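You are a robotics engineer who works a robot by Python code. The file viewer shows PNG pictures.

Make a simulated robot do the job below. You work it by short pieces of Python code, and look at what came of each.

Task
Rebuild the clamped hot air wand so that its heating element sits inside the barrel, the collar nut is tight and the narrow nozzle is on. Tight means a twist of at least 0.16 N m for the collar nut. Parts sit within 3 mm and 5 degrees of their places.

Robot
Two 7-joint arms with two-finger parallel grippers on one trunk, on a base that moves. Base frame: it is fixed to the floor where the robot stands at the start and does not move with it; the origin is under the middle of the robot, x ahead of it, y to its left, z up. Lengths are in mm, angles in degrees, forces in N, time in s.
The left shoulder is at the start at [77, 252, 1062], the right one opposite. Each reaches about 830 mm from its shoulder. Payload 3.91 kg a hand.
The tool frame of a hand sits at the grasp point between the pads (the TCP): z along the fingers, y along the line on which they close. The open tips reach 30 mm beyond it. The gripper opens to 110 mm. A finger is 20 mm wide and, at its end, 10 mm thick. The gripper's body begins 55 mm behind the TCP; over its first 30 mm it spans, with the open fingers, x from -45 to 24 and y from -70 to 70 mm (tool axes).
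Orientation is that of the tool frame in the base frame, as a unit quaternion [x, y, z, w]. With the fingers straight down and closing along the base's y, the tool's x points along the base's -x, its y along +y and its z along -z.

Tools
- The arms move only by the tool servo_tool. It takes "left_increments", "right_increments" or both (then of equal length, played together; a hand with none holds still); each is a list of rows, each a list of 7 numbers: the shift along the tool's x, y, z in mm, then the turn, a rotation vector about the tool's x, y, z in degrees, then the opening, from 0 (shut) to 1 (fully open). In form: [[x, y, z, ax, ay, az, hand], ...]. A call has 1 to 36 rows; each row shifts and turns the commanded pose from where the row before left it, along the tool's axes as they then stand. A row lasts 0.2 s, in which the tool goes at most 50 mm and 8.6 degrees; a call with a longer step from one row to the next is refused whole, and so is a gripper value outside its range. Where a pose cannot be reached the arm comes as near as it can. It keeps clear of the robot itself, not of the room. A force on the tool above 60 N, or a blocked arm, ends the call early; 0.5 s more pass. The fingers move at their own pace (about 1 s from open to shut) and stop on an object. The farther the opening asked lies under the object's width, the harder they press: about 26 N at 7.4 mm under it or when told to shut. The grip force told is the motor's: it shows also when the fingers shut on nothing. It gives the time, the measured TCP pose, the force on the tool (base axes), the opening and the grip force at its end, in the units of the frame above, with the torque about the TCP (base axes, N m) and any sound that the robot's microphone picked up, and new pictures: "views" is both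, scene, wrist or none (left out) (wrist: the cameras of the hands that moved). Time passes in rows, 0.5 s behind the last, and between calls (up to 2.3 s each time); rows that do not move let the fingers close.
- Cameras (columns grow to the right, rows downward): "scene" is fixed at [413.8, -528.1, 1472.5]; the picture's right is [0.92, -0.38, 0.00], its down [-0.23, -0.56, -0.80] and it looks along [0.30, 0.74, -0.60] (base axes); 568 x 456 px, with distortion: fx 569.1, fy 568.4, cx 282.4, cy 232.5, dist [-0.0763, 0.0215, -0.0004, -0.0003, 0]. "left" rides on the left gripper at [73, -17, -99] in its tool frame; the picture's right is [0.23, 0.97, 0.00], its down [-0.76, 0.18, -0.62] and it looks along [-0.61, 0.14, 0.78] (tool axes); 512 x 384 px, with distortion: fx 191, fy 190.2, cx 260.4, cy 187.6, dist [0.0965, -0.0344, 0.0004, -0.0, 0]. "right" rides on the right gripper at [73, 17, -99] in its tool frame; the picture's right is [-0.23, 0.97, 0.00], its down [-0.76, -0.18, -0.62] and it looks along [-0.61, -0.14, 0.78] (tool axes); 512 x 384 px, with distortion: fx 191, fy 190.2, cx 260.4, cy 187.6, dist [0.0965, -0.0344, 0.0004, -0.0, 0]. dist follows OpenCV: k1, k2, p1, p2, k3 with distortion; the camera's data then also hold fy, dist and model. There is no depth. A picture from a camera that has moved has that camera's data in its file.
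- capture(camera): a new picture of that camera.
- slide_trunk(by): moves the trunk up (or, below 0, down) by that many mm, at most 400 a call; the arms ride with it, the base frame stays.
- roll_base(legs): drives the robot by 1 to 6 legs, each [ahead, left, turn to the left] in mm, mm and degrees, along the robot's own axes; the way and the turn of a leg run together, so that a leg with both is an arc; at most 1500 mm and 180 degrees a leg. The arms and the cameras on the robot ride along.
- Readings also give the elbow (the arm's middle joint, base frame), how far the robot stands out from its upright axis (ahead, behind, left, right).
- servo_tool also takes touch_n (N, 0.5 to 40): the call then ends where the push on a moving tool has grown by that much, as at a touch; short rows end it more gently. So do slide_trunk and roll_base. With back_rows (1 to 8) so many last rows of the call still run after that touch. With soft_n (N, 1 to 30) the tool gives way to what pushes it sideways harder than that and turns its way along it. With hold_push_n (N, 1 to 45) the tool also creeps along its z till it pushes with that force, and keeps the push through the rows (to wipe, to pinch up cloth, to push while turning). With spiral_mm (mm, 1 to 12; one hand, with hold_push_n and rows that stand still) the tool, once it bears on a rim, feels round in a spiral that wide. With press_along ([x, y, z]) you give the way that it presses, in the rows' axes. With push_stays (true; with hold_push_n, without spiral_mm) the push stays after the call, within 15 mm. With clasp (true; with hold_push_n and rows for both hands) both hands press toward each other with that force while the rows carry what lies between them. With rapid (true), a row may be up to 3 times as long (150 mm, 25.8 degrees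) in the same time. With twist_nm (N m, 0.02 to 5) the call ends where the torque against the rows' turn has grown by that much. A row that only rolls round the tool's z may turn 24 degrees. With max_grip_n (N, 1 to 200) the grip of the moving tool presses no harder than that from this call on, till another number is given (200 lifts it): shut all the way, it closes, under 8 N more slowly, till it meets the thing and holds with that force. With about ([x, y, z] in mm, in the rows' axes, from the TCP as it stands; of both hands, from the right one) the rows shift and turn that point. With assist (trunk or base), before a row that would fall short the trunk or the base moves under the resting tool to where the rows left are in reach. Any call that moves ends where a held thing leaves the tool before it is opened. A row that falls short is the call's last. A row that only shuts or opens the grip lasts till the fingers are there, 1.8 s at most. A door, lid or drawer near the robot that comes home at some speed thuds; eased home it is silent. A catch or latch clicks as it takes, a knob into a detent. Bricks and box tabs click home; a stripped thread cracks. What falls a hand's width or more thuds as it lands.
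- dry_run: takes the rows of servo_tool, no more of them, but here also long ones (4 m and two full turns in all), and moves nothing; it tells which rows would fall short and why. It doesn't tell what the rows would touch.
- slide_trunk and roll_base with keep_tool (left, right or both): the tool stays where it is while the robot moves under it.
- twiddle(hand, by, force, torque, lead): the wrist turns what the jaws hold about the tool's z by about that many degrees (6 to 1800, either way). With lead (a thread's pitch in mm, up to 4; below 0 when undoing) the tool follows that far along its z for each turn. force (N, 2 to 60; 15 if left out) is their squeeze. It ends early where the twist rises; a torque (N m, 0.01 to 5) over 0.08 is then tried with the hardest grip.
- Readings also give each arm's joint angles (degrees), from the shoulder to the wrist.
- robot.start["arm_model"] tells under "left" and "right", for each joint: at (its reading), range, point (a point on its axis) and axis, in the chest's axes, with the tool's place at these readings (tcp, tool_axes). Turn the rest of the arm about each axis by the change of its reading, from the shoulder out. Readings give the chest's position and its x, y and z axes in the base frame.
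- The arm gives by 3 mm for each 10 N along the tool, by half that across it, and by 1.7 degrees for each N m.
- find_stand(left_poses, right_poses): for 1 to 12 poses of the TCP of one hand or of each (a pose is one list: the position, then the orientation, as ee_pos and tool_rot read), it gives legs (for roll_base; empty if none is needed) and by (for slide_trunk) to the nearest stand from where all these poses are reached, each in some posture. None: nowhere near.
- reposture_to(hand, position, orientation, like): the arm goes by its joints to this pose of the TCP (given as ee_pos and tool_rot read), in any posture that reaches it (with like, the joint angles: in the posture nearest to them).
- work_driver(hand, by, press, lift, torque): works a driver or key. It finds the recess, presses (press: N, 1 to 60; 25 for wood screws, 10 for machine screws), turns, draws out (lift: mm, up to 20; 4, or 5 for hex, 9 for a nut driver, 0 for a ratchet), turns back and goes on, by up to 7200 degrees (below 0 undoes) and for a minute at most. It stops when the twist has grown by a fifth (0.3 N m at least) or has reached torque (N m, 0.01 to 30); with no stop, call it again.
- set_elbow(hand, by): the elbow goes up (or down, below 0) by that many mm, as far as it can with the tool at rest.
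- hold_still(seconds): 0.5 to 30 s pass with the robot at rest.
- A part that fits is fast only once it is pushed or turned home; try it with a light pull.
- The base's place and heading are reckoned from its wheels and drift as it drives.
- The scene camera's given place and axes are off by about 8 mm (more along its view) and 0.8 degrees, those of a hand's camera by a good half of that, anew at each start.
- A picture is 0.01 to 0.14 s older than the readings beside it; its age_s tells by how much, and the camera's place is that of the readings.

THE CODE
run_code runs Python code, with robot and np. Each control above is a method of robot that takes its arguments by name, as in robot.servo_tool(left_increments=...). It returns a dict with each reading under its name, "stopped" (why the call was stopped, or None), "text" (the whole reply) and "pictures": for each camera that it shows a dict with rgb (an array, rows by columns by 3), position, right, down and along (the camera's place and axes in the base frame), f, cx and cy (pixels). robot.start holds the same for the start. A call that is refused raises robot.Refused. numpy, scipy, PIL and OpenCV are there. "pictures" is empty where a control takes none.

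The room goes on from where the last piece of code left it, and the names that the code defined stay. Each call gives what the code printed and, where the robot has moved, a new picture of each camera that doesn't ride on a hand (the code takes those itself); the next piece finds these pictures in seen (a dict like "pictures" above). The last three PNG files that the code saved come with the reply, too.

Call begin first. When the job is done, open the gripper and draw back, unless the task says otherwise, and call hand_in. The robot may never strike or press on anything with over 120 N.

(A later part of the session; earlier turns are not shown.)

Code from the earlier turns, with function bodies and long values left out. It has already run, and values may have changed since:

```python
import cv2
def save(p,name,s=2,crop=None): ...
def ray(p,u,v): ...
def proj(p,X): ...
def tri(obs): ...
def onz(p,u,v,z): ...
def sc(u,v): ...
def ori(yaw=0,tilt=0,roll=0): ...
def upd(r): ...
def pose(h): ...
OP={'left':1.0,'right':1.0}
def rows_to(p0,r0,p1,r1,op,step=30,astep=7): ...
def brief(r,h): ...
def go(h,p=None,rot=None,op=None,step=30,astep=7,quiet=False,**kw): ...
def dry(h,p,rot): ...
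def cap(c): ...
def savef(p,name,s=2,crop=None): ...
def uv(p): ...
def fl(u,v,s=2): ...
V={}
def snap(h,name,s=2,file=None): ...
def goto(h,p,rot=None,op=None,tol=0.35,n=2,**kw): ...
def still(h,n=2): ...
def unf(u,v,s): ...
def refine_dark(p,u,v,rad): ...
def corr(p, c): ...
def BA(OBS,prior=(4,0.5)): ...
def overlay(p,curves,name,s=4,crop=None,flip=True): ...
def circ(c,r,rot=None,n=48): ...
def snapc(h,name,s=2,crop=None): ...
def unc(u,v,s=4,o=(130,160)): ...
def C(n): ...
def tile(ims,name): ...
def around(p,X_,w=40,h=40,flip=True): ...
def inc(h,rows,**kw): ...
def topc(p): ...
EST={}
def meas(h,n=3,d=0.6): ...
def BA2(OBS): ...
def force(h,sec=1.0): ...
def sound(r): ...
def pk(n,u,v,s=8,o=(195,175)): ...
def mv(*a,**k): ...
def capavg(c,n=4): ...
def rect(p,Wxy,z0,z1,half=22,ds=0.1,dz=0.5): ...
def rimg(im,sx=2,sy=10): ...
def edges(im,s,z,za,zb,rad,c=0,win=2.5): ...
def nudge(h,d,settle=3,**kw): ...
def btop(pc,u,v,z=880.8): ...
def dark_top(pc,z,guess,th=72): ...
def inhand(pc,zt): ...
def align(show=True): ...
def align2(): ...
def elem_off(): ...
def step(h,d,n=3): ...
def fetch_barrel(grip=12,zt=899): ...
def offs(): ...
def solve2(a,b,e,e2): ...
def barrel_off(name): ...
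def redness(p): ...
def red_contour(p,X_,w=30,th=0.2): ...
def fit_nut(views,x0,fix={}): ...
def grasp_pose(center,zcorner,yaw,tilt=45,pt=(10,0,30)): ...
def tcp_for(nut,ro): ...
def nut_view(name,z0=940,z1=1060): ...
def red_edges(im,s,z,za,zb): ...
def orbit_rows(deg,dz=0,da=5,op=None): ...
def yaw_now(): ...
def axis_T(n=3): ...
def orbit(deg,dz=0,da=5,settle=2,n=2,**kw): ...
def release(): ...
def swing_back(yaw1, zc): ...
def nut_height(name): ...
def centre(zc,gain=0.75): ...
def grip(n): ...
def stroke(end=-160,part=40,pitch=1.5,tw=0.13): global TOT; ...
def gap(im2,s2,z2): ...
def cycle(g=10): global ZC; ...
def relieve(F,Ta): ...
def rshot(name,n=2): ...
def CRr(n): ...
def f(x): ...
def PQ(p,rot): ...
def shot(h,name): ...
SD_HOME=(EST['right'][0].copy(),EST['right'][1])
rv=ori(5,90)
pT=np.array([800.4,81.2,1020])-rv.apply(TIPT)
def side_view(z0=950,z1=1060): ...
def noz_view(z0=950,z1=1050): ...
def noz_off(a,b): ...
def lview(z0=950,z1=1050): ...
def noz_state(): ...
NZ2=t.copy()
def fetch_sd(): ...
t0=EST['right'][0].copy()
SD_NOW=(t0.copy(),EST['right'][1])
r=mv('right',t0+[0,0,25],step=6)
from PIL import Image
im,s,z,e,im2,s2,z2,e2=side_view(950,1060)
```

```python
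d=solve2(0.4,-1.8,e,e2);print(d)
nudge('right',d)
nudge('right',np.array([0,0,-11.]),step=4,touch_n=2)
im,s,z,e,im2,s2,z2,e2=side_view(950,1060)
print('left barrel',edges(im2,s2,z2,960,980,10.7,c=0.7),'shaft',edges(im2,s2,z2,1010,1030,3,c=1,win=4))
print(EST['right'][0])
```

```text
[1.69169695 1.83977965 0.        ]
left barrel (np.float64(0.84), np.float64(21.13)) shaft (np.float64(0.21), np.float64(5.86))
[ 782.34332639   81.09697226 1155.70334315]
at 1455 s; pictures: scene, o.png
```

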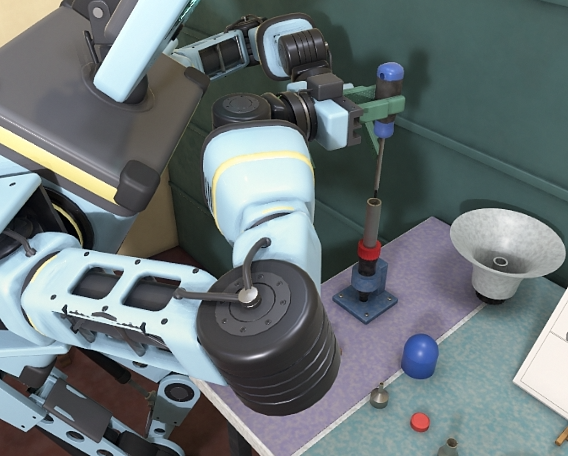

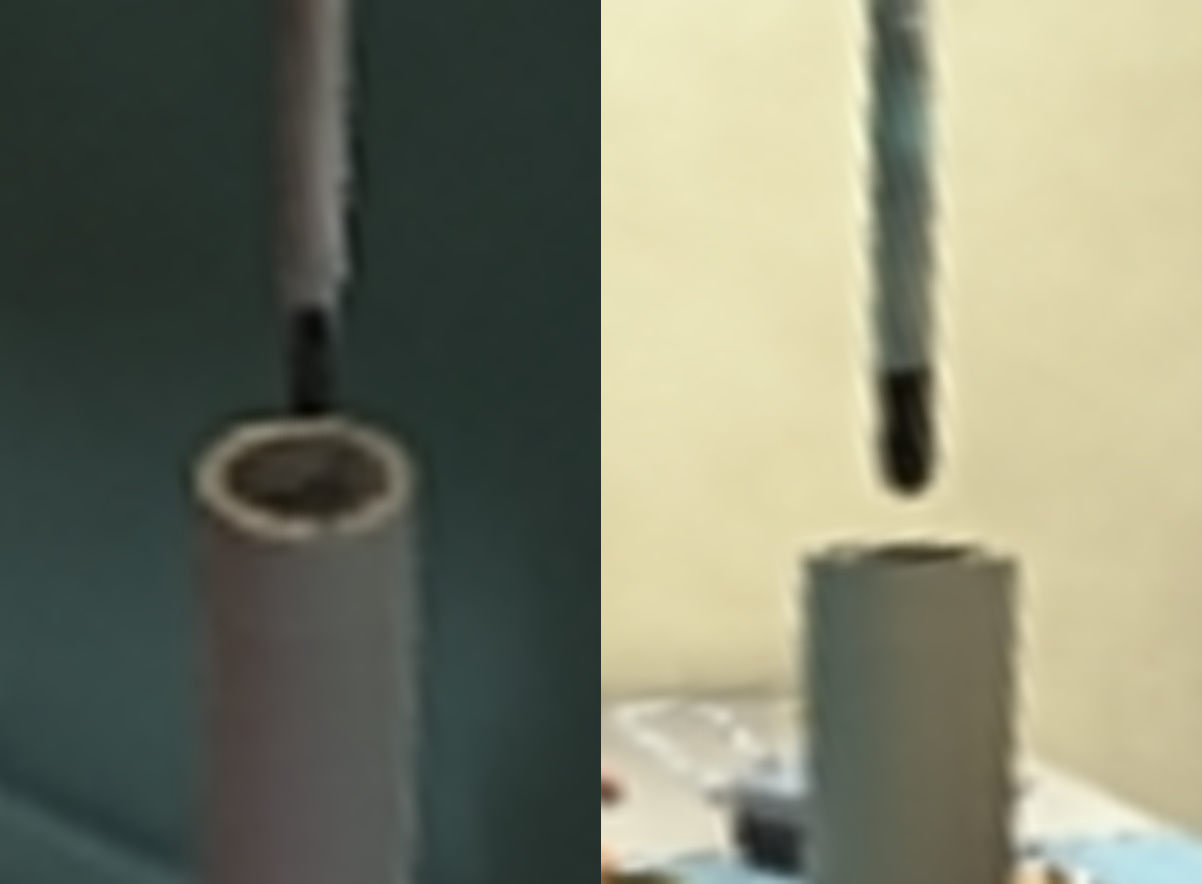

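```python
r=nudge('right',np.array([0,0,-17.]),step=4,touch_n=2);print(r['stopped'])
F0,_=force('right')
for i in range(20):
    r,hs=step('right',[0,0,-0.5])
    if hs or r['right_mean force'][2]-F0[2]>6: break
```

```text
None
F [ 0.1  0.  -0.8] T [-0.04 -0.01  0.01] open 32.7 grip 25.7
[ 782.3   81.1 1138.2] [784.3, 80.8, 1138.7] [0.18, -0.19, -0.7] [-0.01, 0.05, 0.04] 32.7 []
[ 782.3   81.1 1137.7] [783.3, 83.0, 1139.1] [-0.21, -0.3, -1.18] [-0.01, 0.02, -0.02] 32.7 []
[ 782.3   81.1 1137.2] [782.7, 81.2, 1138.4] [0.23, 0.07, -0.83] [-0.03, 0.01, 0.01] 32.7 []
[ 782.3   81.1 1136.7] [782.0, 80.4, 1138.1] [-0.04, -0.09, -0.66] [0.01, -0.01, 0.01] 32.7 []
[ 782.3   81.1 1136.2] [782.0, 80.4, 1138.1] [0.19, 0.16, -0.81] [-0.02, 0.03, 0.0] 32.7 []
[ 782.3   81.1 1135.7] [782.9, 80.2, 1136.0] [0.13, -0.12, -0.84] [0.0, 0.03, -0.01] 32.7 []
[ 782.3   81.1 1135.2] [782.9, 80.2, 1136.2] [-0.01, -0.09, -0.61] [0.01, 0.01, 0.02] 32.7 []
[ 782.3   81.1 1134.7] [782.5, 80.4, 1136.5] [0.34, 0.08, -0.72] [-0.03, -0.02, -0.01] 32.7 []
[ 782.3   81.1 1134.2] [782.5, 80.5, 1136.4] [-0.24, -0.14, -1.18] [0.01, 0.03, 0.0] 32.7 []
[ 782.3   81.1 1133.7] [782.0, 81.2, 1136.1] [-0.18, 0.13, -0.61] [0.02, 0.02, -0.02] 32.7 []
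[ 782.3   81.1 1133.2] [782.3, 81.0, 1135.4] [-0.08, 0.12, -1.0] [-0.02, 0.01, 0.02] 32.7 []
[ 782.3   81.1 1132.7] [782.8, 80.4, 1136.0] [0.18, -0.1, -0.73] [0.02, 0.02, 0.02] 32.7 []
[ 782.3   81.1 1132.2] [783.1, 79.9, 1134.9] [0.1, -0.25, -0.5] [0.02, 0.02, 0.02] 32.7 []
[ 782.3   81.1 1131.7] [783.2, 79.8, 1134.9] [0.03, 0.27, -0.63] [-0.02, 0.01, -0.04] 32.7 []
[ 782.3   81.1 1131.2] [783.5, 80.1, 1133.7] [-0.2, -0.07, -0.64] [-0.03, 0.04, 0.01] 32.7 []
[ 782.3   81.1 1130.7] [783.4, 80.6, 1133.7] [-0.09, -0.62, 2.75] [-0.08, 0.0, -0.03] 32.7 ['heard: snap']
at 1472 s; pictures: scene
```

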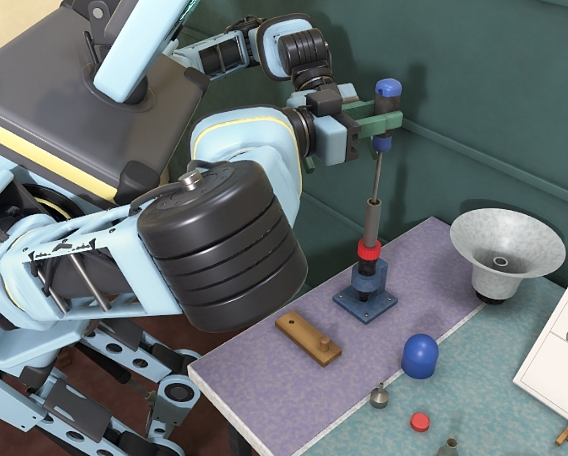

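```python
r,hs=step('right',[0,0,3])
force('right')
r=nudge('right',np.array([0,0,35.]),step=4)
print([l for l in r['text'].split('\n') if 'heard' in l])
_=side_view(950,1060)
```

```text
[ 782.3   81.1 1133.7] [783.5, 79.8, 1136.9] [-0.18, -0.13, -0.71] [-0.04, 0.02, -0.01] 32.7 ['heard: pop']
F [-0.2 -0.5 -1.6] T [-0.01 -0.01  0.02] open 32.7 grip 26.6
[]
at 1477 s; pictures: scene, o.png
```

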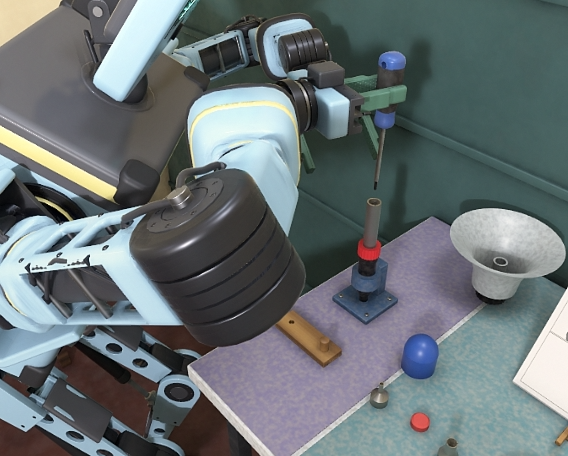

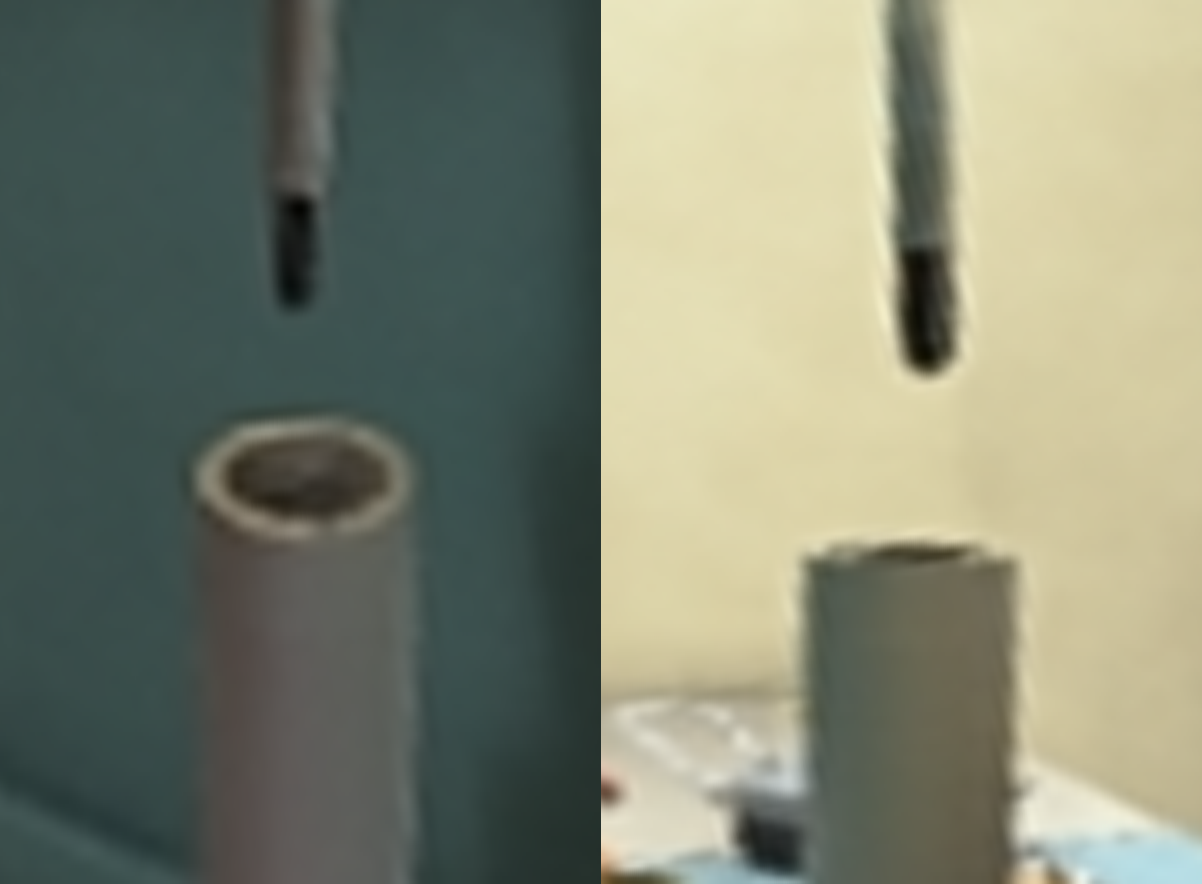

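```python
meas('right',2)
im,s,z,e,im2,s2,z2,e2=side_view(950,1060)
print('scene barrel',edges(im,s,z,955,975,10.7,c=0),'shaft',edges(im,s,z,1030,1050,3,c=0,win=3))
print('left barrel',edges(im2,s2,z2,960,980,10.7,c=0.7),'shaft',edges(im2,s2,z2,1030,1050,3,c=2,win=4))
r=robot.hold_still(seconds=1);print(r['right_joint angles'],r['right_elbow'])
```

```text
meas [ 782.4    79.83 1171.23] sd [0.54 0.39 0.65] yaw/tilt [ 85.12 -85.2   85.2 ]
scene barrel (np.float64(0.79), np.float64(21.65)) shaft (np.float64(-0.12), np.float64(3.46))
left barrel (np.float64(0.77), np.float64(21.09)) shaft (np.float64(2.67), np.float64(4.75))
[151.9, 28.5, -94.5, 133.5, -157.3, 69.7, -79.1] [484.6, -224.6, 1213.9]
at 1480 s; pictures: scene, o.png
```

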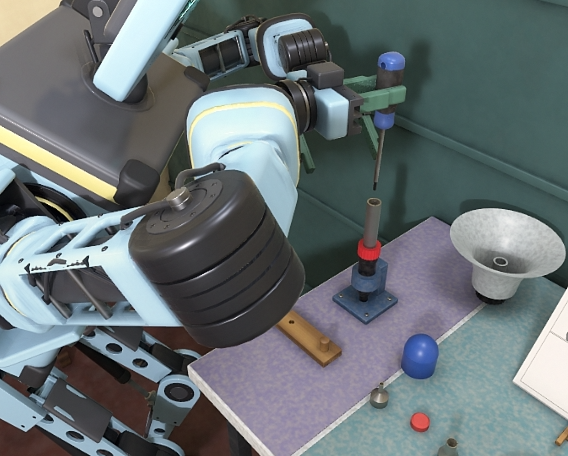

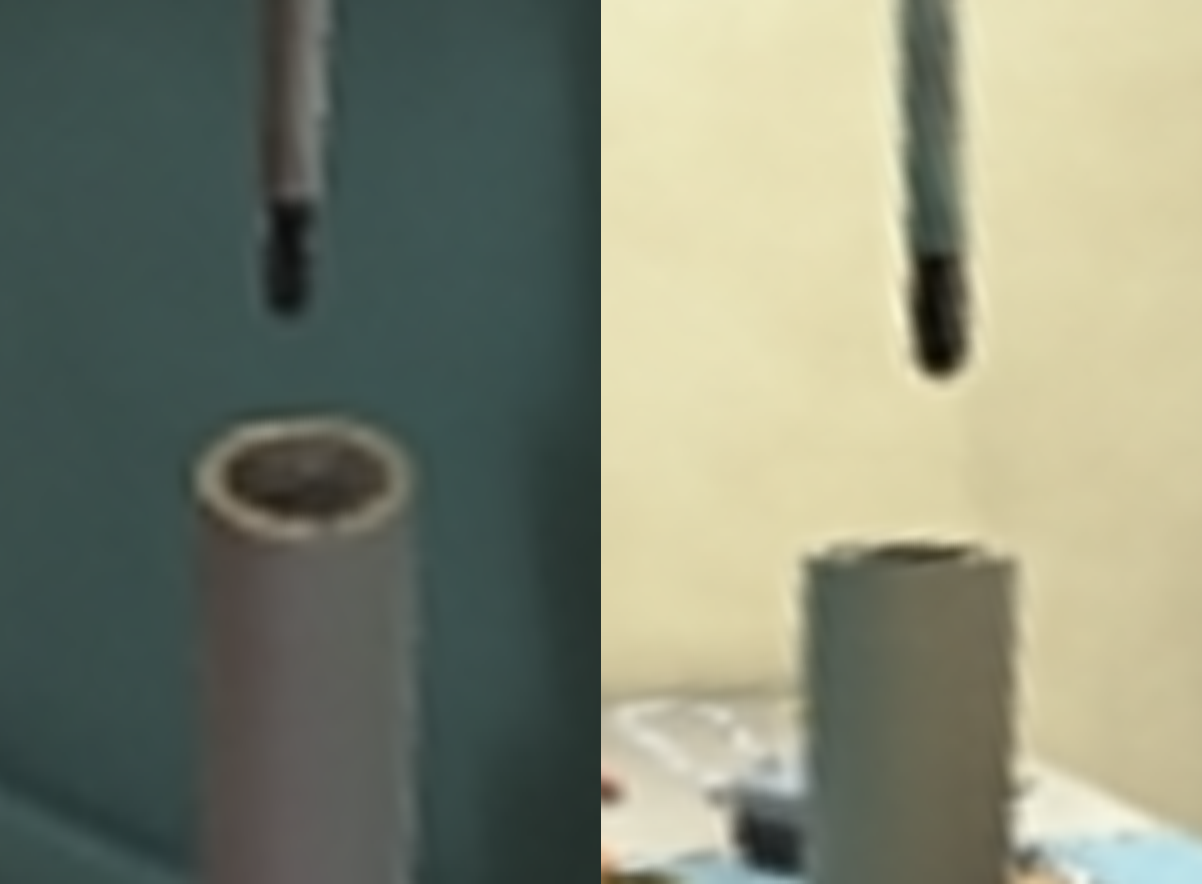

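```python
nudge('right',np.array([0.8,1.0,0]))
nudge('right',np.array([0,0,-17.]),step=4,touch_n=2)
im,s,z,e,im2,s2,z2,e2=side_view(950,1060)
print('left barrel',edges(im2,s2,z2,960,980,10.7,c=0.7),'shaft',edges(im2,s2,z2,1012,1030,3,c=1,win=4))
print(EST['right'][0])
def heard(r): return [l for l in r['text'].split('\n') if 'heard' in l]
def tap(dz=0.25,n=24,touch=1.0,back=(3,3)):
    t,ro=EST['right'];dn=ro.inv().apply([0,0,-dz])
    rows=[[*dn,0,0,0]]*n+[[*ro.inv().apply([0,0,b]),0,0,0] for b in back]
    r=inc('right',rows,touch_n=touch,back_rows=len(back))
    print(r['stopped'],r['right_ee_pos'],r['right_contact_force'],heard(r),r['right_elbow'])
    EST['right']=pose('right');return r
```

```text
left barrel (np.float64(0.77), np.float64(21.11)) shaft (np.float64(1.57), np.float64(6.04))
[ 783.19901312   80.83153219 1154.23339205]
at 1482 s; pictures: scene, o.png
```

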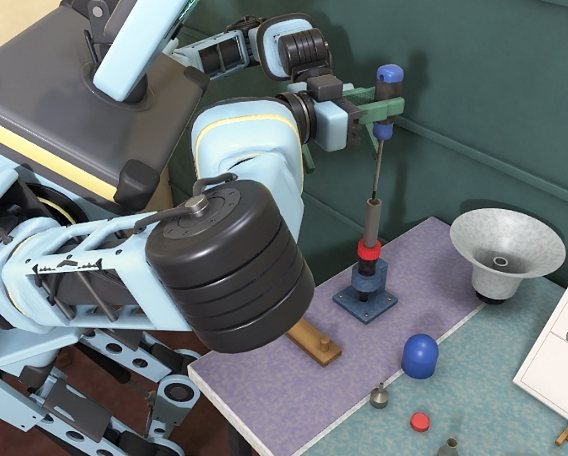

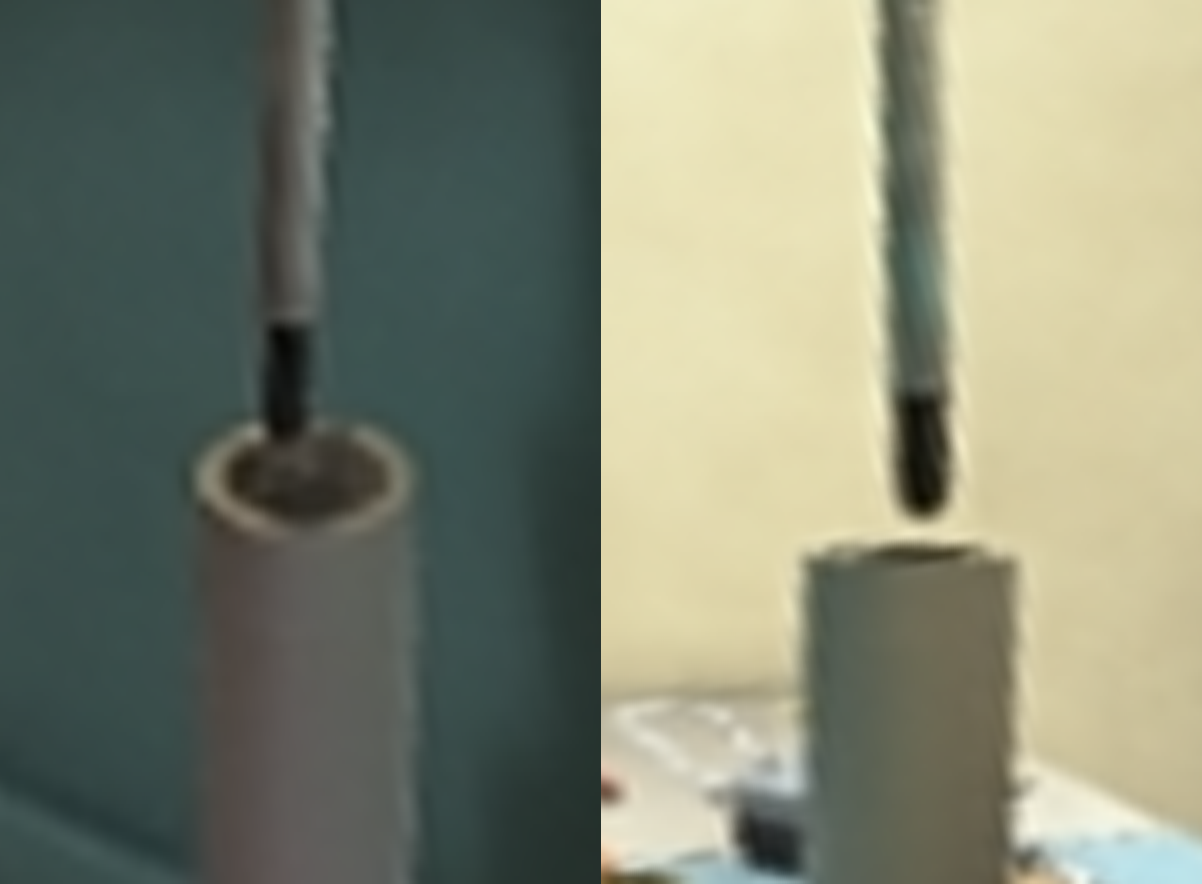

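```python
d=solve2(1.6,-1.0,e,e2);print(d)
nudge('right',d)
r=nudge('right',np.array([0,0,-14.5]),step=4,touch_n=2);print(r['stopped'],r['right_ee_pos'])
r=tap(0.25,30,1.2)
print(r['text'])
```

```text
[ 1.07891083 -1.27045216  0.        ]
None [785.6, 79.2, 1140.2]
None [784.8, 78.1, 1141.1] [-0.3, 0.0, -0.7] ['heard: snap'] [492.4, -220.6, 1207.4]
clock: 1491.8
left_ee_pos: [800.7, 205.7, 1020.1]
left_tool_rot: [0.627, 0.627, -0.326, 0.327]
left_contact_force: [-0.5, -0.3, 0.3]
left_wrist_torque: [0.0, 0.03, -0.04]
left_opening: 110.1
left_gripper_force: 0.1
left_joint angles: [113.1, 67.5, -65.4, 137.1, 91.6, -49.0, 9.5]
left_elbow: [807.3, 660.6, 1051.5]
right_ee_pos: [784.8, 78.1, 1141.1]
right_tool_rot: [-0.03, 0.71, 0.031, 0.703]
right_contact_force: [-0.3, 0.0, -0.7]
right_wrist_torque: [0.01, 0.01, -0.03]
right_opening: 32.7
right_gripper_force: 25.8
right_joint angles: [151.4, 27.3, -99.8, 134.9, -163.0, 71.0, -74.4]
right_elbow: [492.4, -220.6, 1207.4]
right joints allow a turn about the tool's z of: [270.0, -110.0]
a touch in row 28; it went on from row 31
trunk travel left (down, up): [-327.0, 188.0]
robot x, y, heading: [352.0, 276.9, -27.1]
stands out: [512.0, 311.0, 618.0, 445.0]
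chest position: [407.3, 249.9, 1074.9]
chest axes: [[0.7528, -0.3872, -0.5323], [0.4574, 0.8893, 0.0], [0.4733, -0.2434, 0.8466]]
heard: snap
stops so far: 1
at 1492 s; pictures: scene
```

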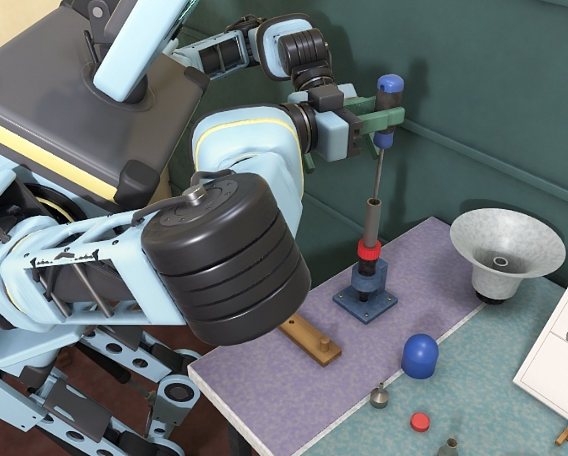

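```python
r=nudge('right',np.array([0,0,30.]),step=4);print(heard(r))
r=nudge('right',np.array([0,0,28.]),step=10);print(heard(r))
_=side_view(950,1060)
mv('right',[740,-50,1200],rv,step=20)
mv('right',[700,-120,1130],ori(-15,55),step=20)
mv('right',[650,-170,1020],ori(-50,15),step=20)
mv('right',SD_NOW[0]+[-0.7,-0.7,40],SD_NOW[1],step=20)
meas('right',2)
```

```text
[]
[]
right pos [736.0, -48.4, 1201.0] rot [-0.031, 0.706, 0.03, 0.707] F [0.0, 0.5, -0.9] T [0.0, 0.04, -0.02] open 32.7 grip 25.8 stopped: None
right pos [699.7, -119.2, 1130.0] rot [0.118, 0.88, -0.062, 0.457] F [0.3, -0.6, 0.3] T [0.02, 0.0, 0.02] open 32.7 grip 25.4 stopped: None
right pos [650.4, -168.3, 1020.2] rot [0.42, 0.898, -0.057, 0.119] F [-0.1, 0.9, -1.0] T [0.02, -0.05, 0.0] open 32.7 grip 25.6 stopped: None
right pos [626.9, -163.7, 855.7] rot [0.557, 0.83, -0.024, 0.035] F [-0.3, -0.1, -0.8] T [-0.06, -0.02, 0.0] open 32.7 grip 25.9 stopped: None
meas [ 625.25 -164.23  856.  ] sd [0.69 0.75 0.45] yaw/tilt [-67.81  -1.89  -4.58]
at 1505 s; pictures: scene, o.png
```

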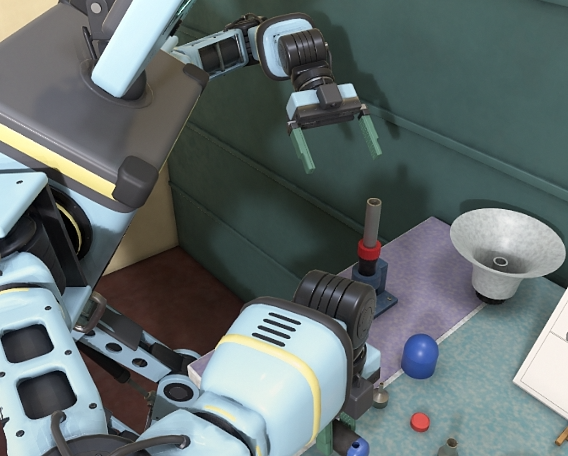

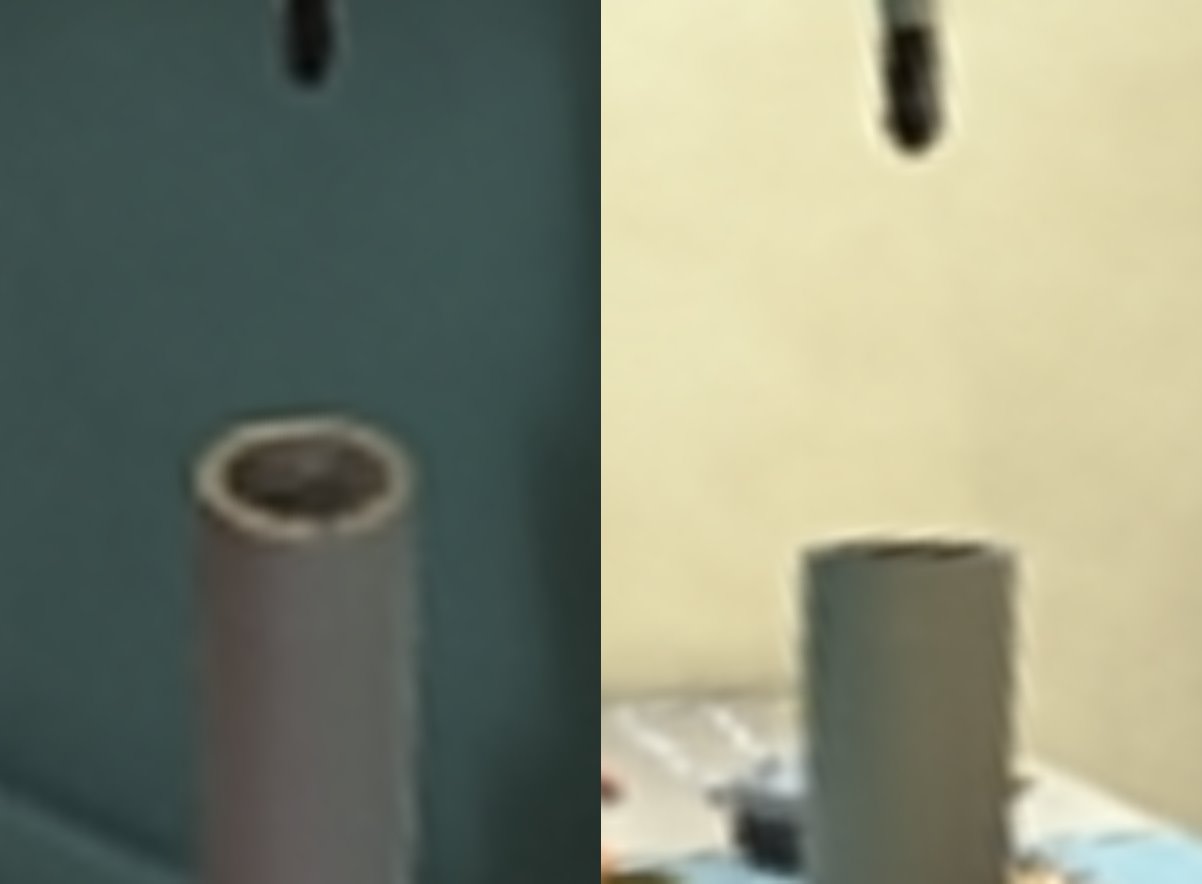

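```python
mv('right',SD_HOME[0]+[0.5,0.3,8],SD_HOME[1],step=8)
r=nudge('right',np.array([0,0,-11.]),step=1.5,touch_n=2);print(r['stopped'],r['right_ee_pos'],r['right_contact_force'])
mv('right',op=0.35,settle=5);mv('right',op=0.5,settle=4)
shot('right','w4')
nudge('right',np.array([0,0,80.]),step=15)
shot('right','w5')
mv('right',NZ2+[0,0,80],ori(-10),op=0.45,step=20)
meas('right',2)
shot('right','w6')
tile([Image.fromarray(V[k]['rgb']) for k in('w4','w5','w6')],'o.png')
```

```text
right pos [627.3, -165.3, 825.3] rot [0.557, 0.83, -0.02, 0.031] F [0.7, -0.3, -0.9] T [-0.02, 0.0, -0.02] open 32.7 grip 25.6 stopped: None
   >> stopped in row 8 (right hand): the force on the tool changed by as much as was asked; the commanded pose now lies on the row's line, as far along as the tool got
stopped in row 8 (right hand): the force on the tool changed by as much as was asked; the commanded pose now lies on the row's line, as far along as the tool got [627.3, -167.2, 817.6] [-0.3, -0.3, -0.4]
right pos [627.2, -167.5, 817.6] rot [0.557, 0.83, -0.016, 0.03] F [-0.1, 0.4, 0.6] T [-0.03, 0.01, 0.01] open 38.7 grip 0.1 stopped: None
right pos [627.2, -167.5, 817.6] rot [0.557, 0.83, -0.016, 0.03] F [0.1, 0.2, 0.8] T [-0.03, -0.03, -0.01] open 54.9 grip 0.0 stopped: None
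right pos [726.5, -107.9, 891.4] rot [0.086, 0.996, -0.002, -0.001] F [-0.4, 0.4, 0.8] T [-0.01, -0.02, 0.0] open 49.8 grip 0.0 stopped: None
meas [ 727.56 -107.58  892.79] sd [0.8  0.66 0.21] yaw/tilt [-9.87  0.13 -0.22]
at 1518 s; pictures: scene, o.png
```

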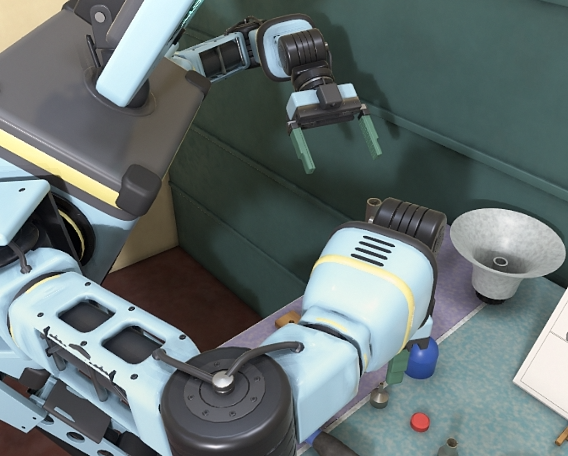

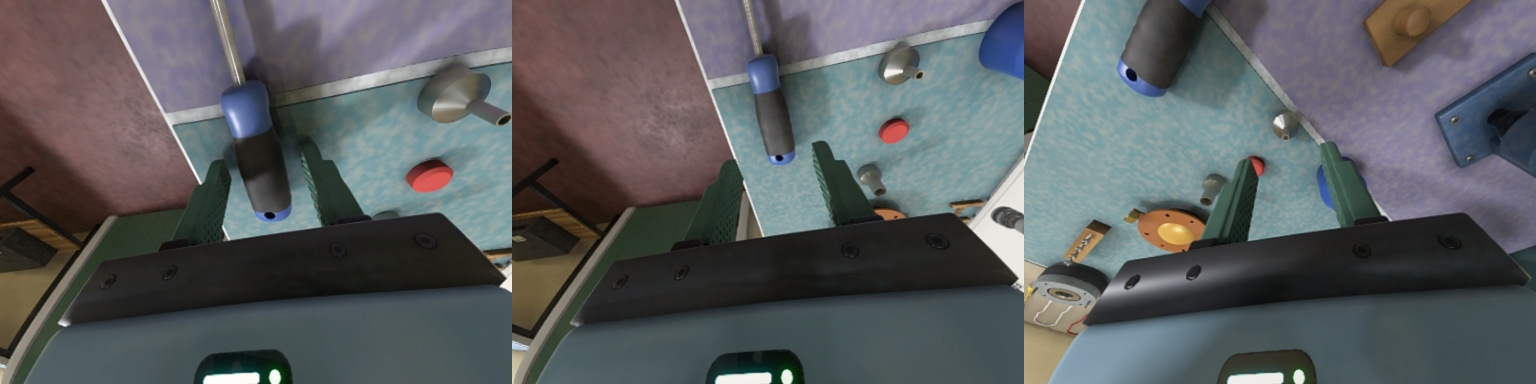

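```python
mv('right',NZ2+[-0.4,0.1,20],ori(-10),step=12,touch_n=3)
meas('right',1)
mv('right',NZ2+[-0.4,0.1,0.6],ori(-10),step=4,touch_n=2)
meas('right',2,d=0.3)
p=shot('right','w7')
Image.fromarray(V['w7']['rgb']).crop((180,70,380,260)).resize((1000,950),Image.BICUBIC).save('o.png')
```

```text
right pos [727.8, -107.7, 833.2] rot [0.086, 0.996, -0.002, -0.001] F [-0.4, 0.3, -0.1] T [-0.03, 0.05, 0.01] open 49.8 grip 0.0 stopped: None
meas [ 726.94 -107.77  832.9 ] sd [0.76 0.19 0.33] yaw/tilt [-9.87  0.13 -0.22]
right pos [726.9, -107.5, 815.3] rot [0.091, 0.996, 0.003, 0.0] F [0.4, -0.5, 0.5] T [-0.03, 0.0, 0.0] open 49.8 grip 0.0 stopped: None
meas [ 726.87 -107.01  815.72] sd [0.07 0.46 0.38] yaw/tilt [-10.44  -0.03   0.34]
at 1526 s; pictures: scene, o.png
```

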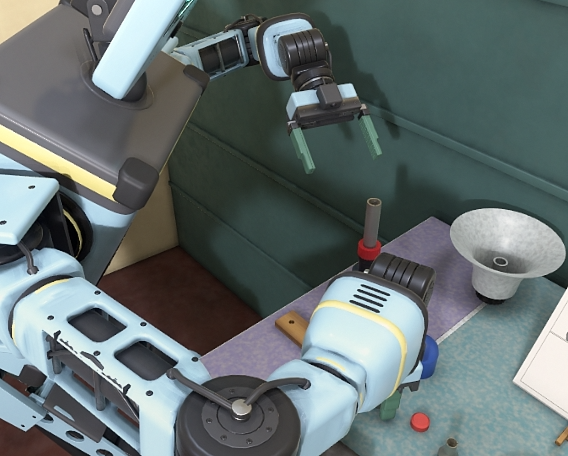

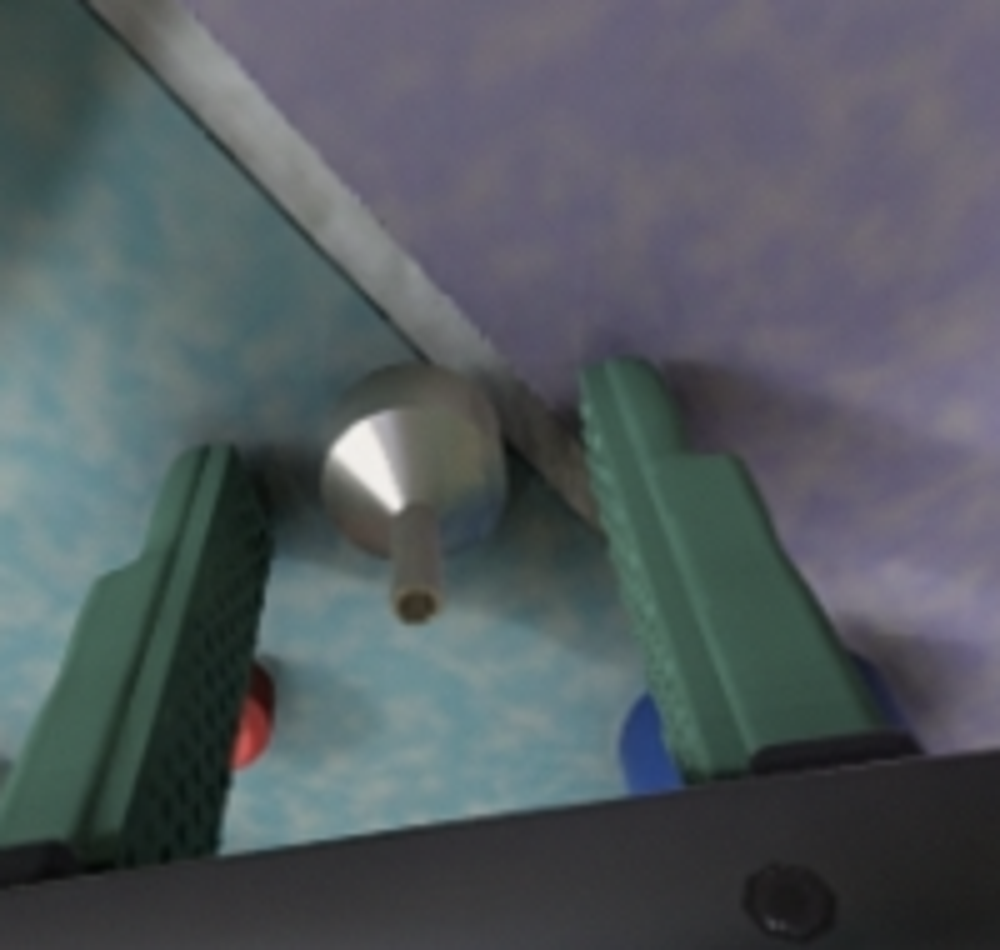

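```python
r=nudge('right',np.array([0,0,-1.3]),step=0.5,touch_n=1.5);print(r['right_ee_pos'],r['stopped'])
mv('right',op=0.29,settle=4);r=mv('right',op=0.0,max_grip_n=24,settle=7)
t,ro=EST['right'];NZ3=t.copy()
nudge('right',np.array([0,0,20.]),step=5)
shot('right','w8')
mv('right',[727,-107,1055],ori(-10),step=20)
mv('right',[800.4,81.2,1055],ori(-10),step=20)
meas('right',2)
mv('right',[800.4,81.2,1030],ori(-10),step=5,touch_n=2)
meas('right',2,d=0.4)
a,b=noz_view();noz_off(a,b)
```

```text
[728.1, -108.4, 814.9] None
right pos [728.1, -108.4, 814.9] rot [0.091, 0.996, 0.003, 0.0] F [0.0, 0.0, 0.3] T [-0.03, -0.02, 0.06] open 32.0 grip 0.0 stopped: None
right pos [728.1, -108.4, 814.8] rot [0.091, 0.996, 0.003, 0.0] F [0.0, 0.4, -0.2] T [-0.01, -0.02, 0.01] open 24.9 grip 25.8 stopped: None
right pos [725.8, -107.3, 1054.4] rot [0.087, 0.996, -0.001, 0.0] F [0.2, 0.4, -0.6] T [-0.03, -0.02, 0.02] open 24.9 grip 26.1 stopped: None
right pos [801.1, 79.1, 1055.9] rot [0.087, 0.996, -0.001, 0.0] F [0.1, 0.7, -0.1] T [-0.01, -0.01, -0.02] open 24.9 grip 25.7 stopped: None
meas [ 799.46   81.3  1055.81] sd [1.21 1.25 0.75] yaw/tilt [-9.98  0.13 -0.22]
right pos [802.5, 81.3, 1029.5] rot [0.087, 0.996, 0.001, 0.003] F [0.4, -0.7, 0.2] T [0.01, 0.01, 0.02] open 24.9 grip 25.7 stopped: None
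meas [ 801.29   80.6  1028.33] sd [1.31 0.7  1.16] yaw/tilt [-9.98 -0.35  0.08]
left: barrel (np.float64(0.73), np.float64(21.08)) nozzle(left edge is finger) (np.float64(-0.5), np.float64(27.86)) right edge 13.43 | right: barrel (np.float64(-0.28), np.float64(21.1)) spout (np.float64(-0.07), np.float64(5.86))
at 1544 s; pictures: scene, o.png
```

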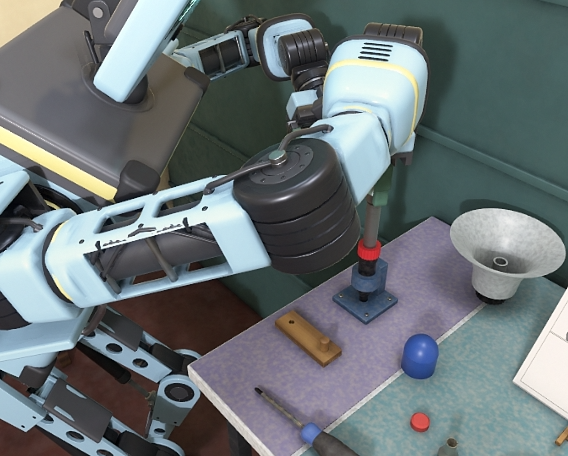

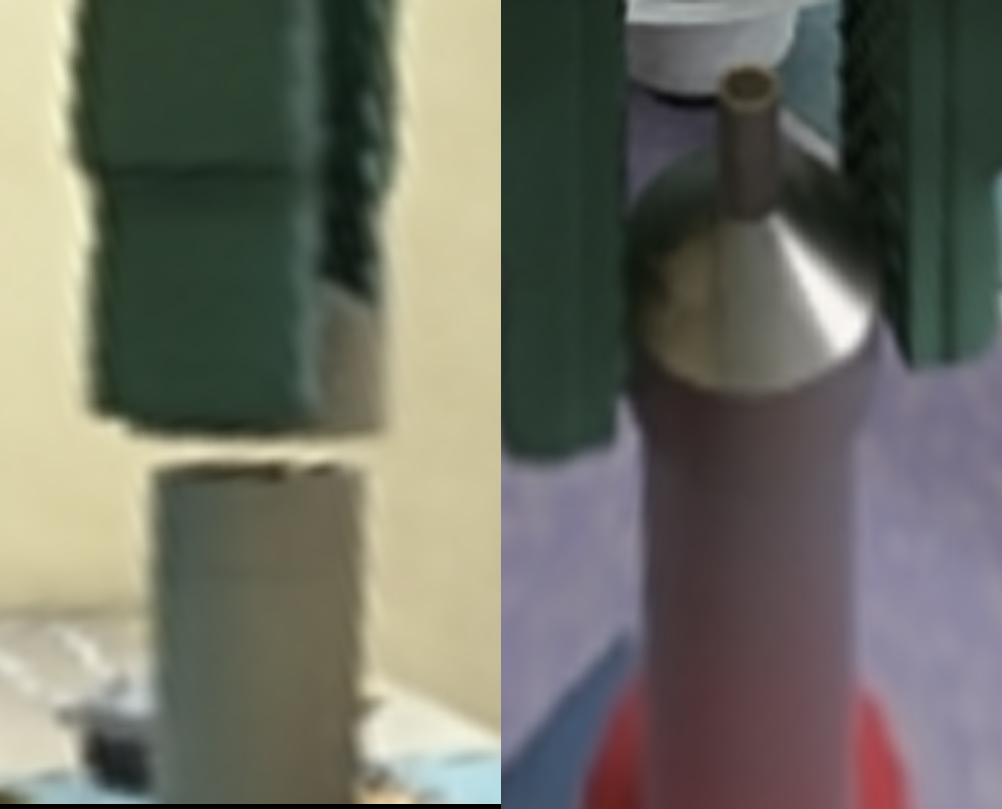

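```python
def noz_meas():
    a,b=noz_view()
    im,s,z,eL=a;bl=edges(im,s,z,965,982,10.7,c=0.7)[0]
    # nozzle bottom: column just outside the barrel on the right
    col=im[:,(s-bl>11.3)&(s-bl<12.0)].mean(1).sum(1);m=(z<1002)&(z>972)
    g=np.gradient(cv2.GaussianBlur(col[:,None],(0,0),1.5)[:,0]);gg=g[m];w=np.clip(gg-0.6*gg.max(),0,None);zb=(z[m]*w).sum()/w.sum()
    nr=edges(im,s,z,zb+2,zb+11,13,c=1.0);re=nr[0]+nr[1]/2
    im,s,z,eR=b;br=edges(im,s,z,945,965,10.7,c=0)[0]
    sp=edges(im,s,z,zb+29,zb+36,3.0,c=0,win=2.5)
    da=re-12.75-bl;db=sp[0]-br
    print(f'zb {zb:.2f} barrel L {bl} R {br} | nozzle off L {da:.2f} R {db:.2f} (spout w {sp[1]})')
    return zb,da,db,eL,eR
noz_meas()
r,hs=step('right',[0,0,-1.2]);m=noz_meas()
r,hs=step('right',[0,0,-1.0]);m=noz_meas()
```

```text
zb 995.60 barrel L 0.7 R -0.27 | nozzle off L -0.09 R 0.19 (spout w 5.97)
[ 801.3   80.6 1027.1] [801.2, 81.2, 1027.6] [0.02, 0.23, -0.2] [0.0, -0.03, -0.01] 24.9 []
zb 994.47 barrel L 0.69 R -0.29 | nozzle off L -0.04 R 0.20 (spout w 6.07)
[ 801.3   80.6 1026.1] [801.2, 81.2, 1027.7] [0.11, 0.28, -0.18] [-0.02, -0.03, -0.02] 24.9 []
zb 994.61 barrel L 0.68 R -0.33 | nozzle off L -0.05 R 0.29 (spout w 5.88)
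at 1546 s; pictures: scene, o.png
```

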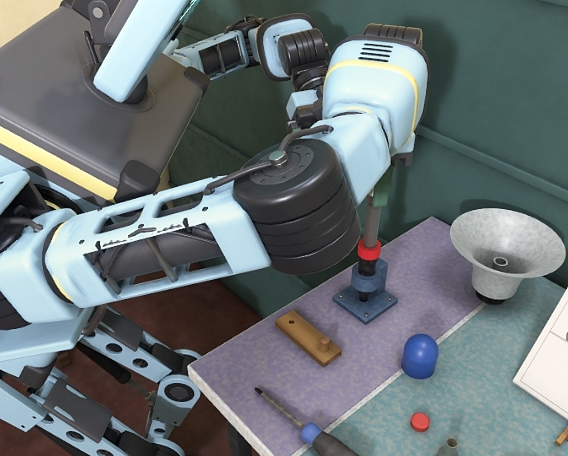

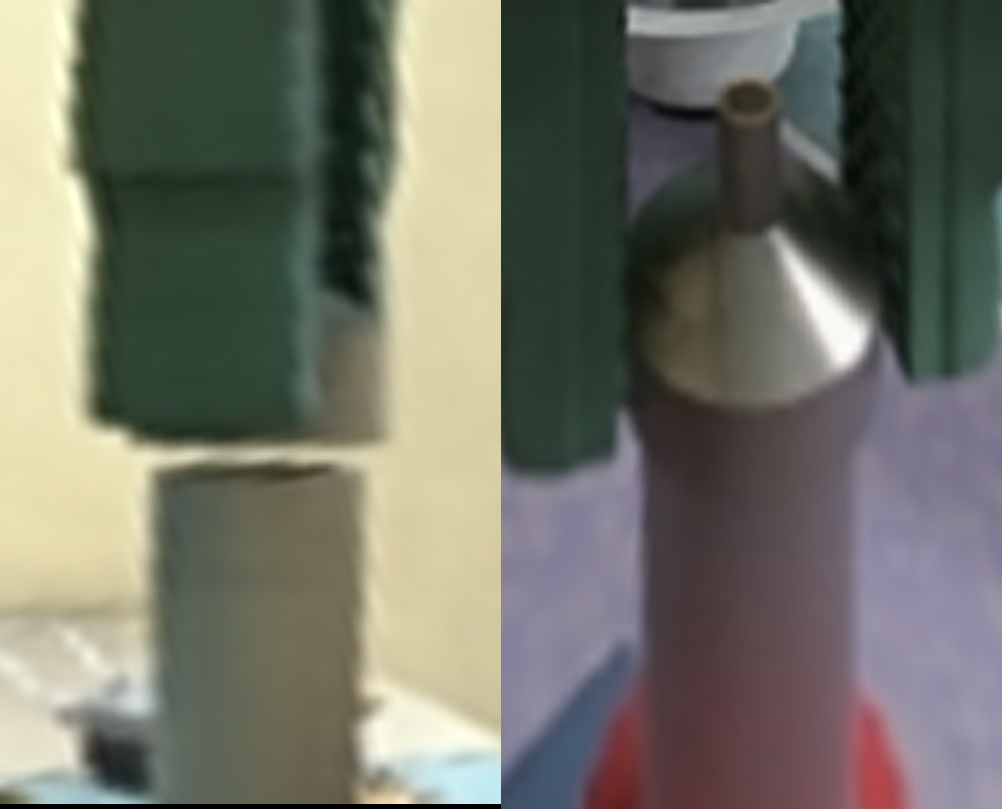

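```python
for i in range(6):
    r,hs=step('right',[0,0,-0.6]);m=noz_meas()
    if m[0]<992.6 or hs or r['right_mean force'][2]>0.6: break
```

```text
[ 801.3   80.6 1025.5] [801.2, 81.2, 1027.7] [-0.02, 0.1, -0.31] [-0.01, 0.02, 0.01] 24.9 []
zb 994.51 barrel L 0.69 R -0.3 | nozzle off L -0.05 R 0.37 (spout w 5.62)
[ 801.3   80.6 1024.9] [801.3, 79.2, 1027.0] [-0.08, 0.24, -0.11] [-0.01, 0.0, -0.01] 24.9 []
zb 993.48 barrel L 0.69 R -1.33 | nozzle off L 0.32 R 1.15 (spout w 6.24)
[ 801.3   80.6 1024.3] [801.9, 80.7, 1027.4] [0.03, -0.16, 0.0] [0.0, 0.03, 0.03] 24.9 []
zb 993.45 barrel L 0.68 R 0.06 | nozzle off L -0.01 R -0.10 (spout w 6.23)
[ 801.3   80.6 1023.7] [800.5, 81.4, 1025.2] [0.31, -0.1, -0.34] [0.0, -0.01, 0.01] 24.9 []
zb 992.04 barrel L 0.68 R -0.21 | nozzle off L 0.86 R 0.20 (spout w 6.16)
at 1549 s; pictures: scene, o.png
```

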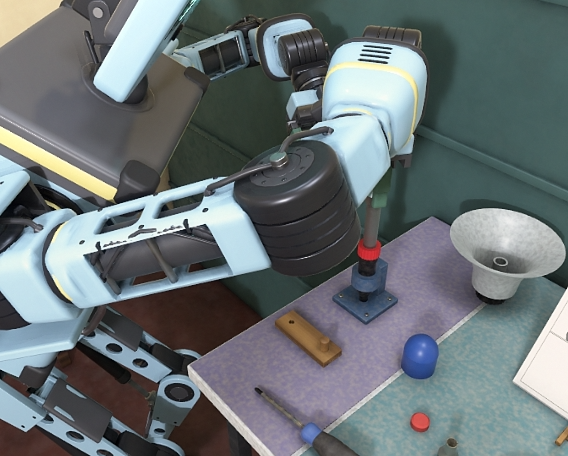

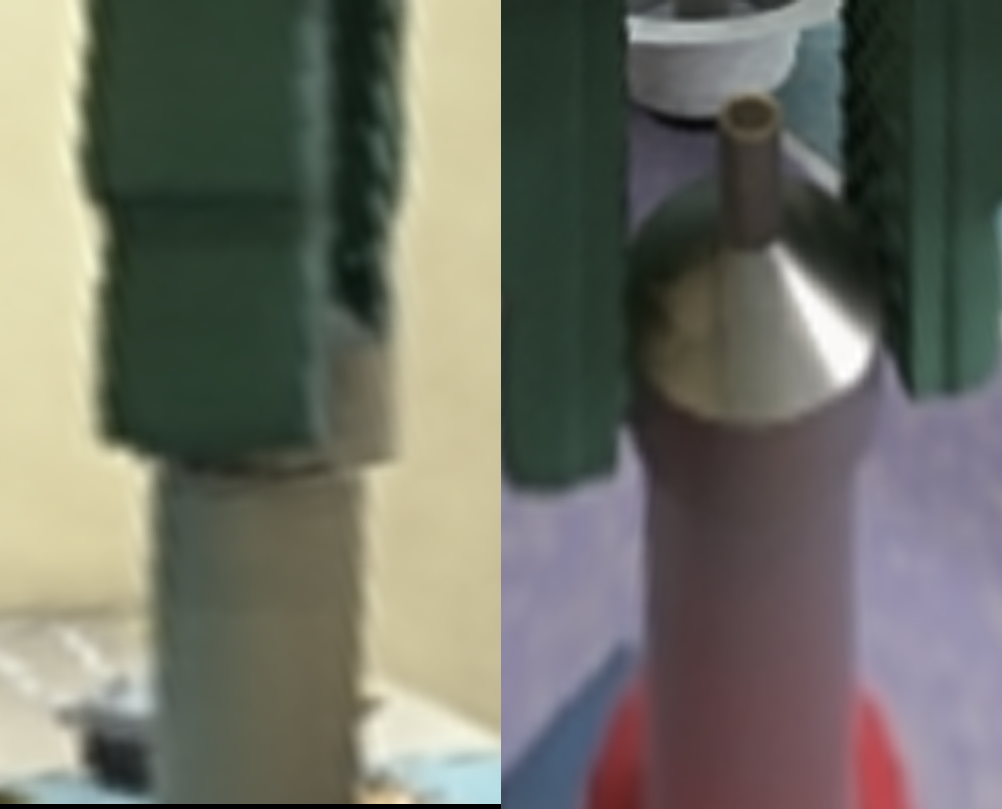

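```python
for i in range(10):
    zb,da,db,eL,eR=m
    if abs(da)<0.3 and abs(db)<0.3 and zb<992.9: break
    d=solve2(-da,-db,eL,eR);n=np.linalg.norm(d)
    d=d*min(0.6,0.45/n)
    d[2]=-0.3 if zb>992.9 else (0.3 if zb<991.5 else 0)
    r,hs=step('right',d);m=noz_meas()
    if hs: break
```

```text
[ 801.7   80.5 1023.7] [802.3, 80.3, 1026.9] [-0.04, -0.06, 0.18] [0.04, 0.02, -0.01] 24.9 []
zb 992.02 barrel L 0.68 R -0.53 | nozzle off L 0.01 R 0.10 (spout w 6.22)
at 1550 s; pictures: scene, o.png
```

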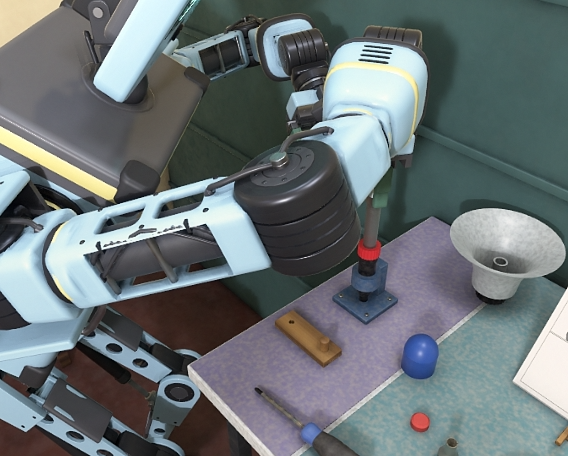

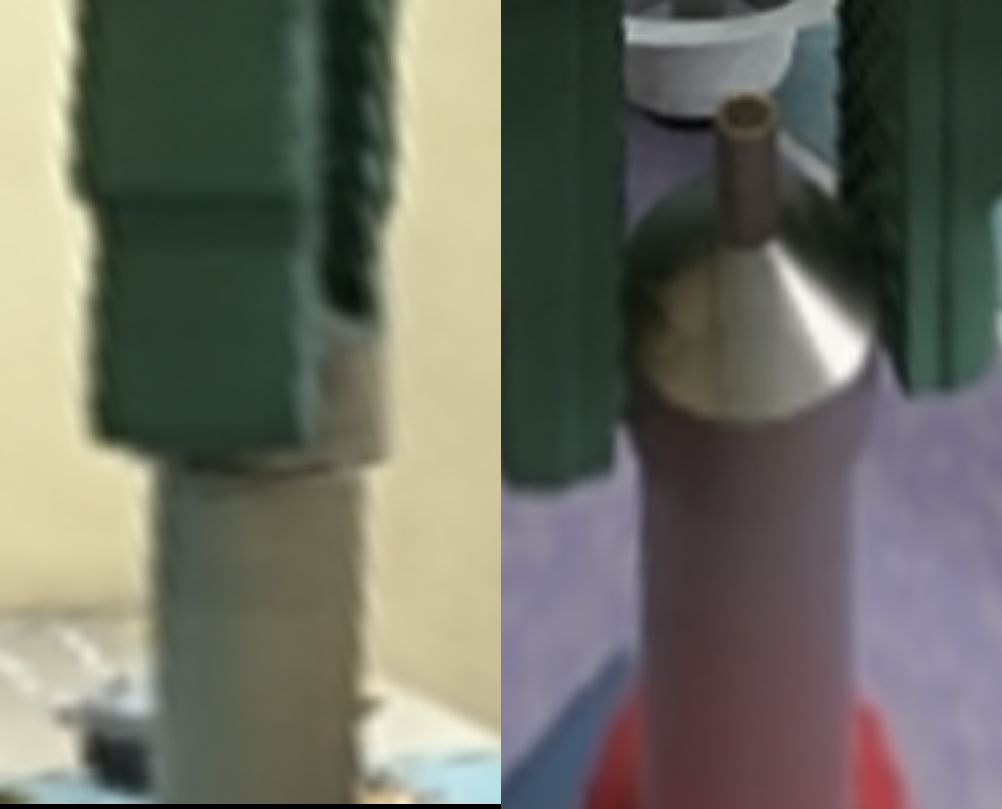

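```python
OP['right']=0.265
r=inc('right',[[0]*6]*5);print(r['right_ee_pos'],r['right_opening'],heard(r))
m=noz_meas()
```

```text
[802.3, 80.3, 1026.9] 29.0 []
zb 988.22 barrel L 0.69 R -0.52 | nozzle off L 0.13 R 0.36 (spout w 6.6)
at 1551 s; pictures: scene, o.png
```

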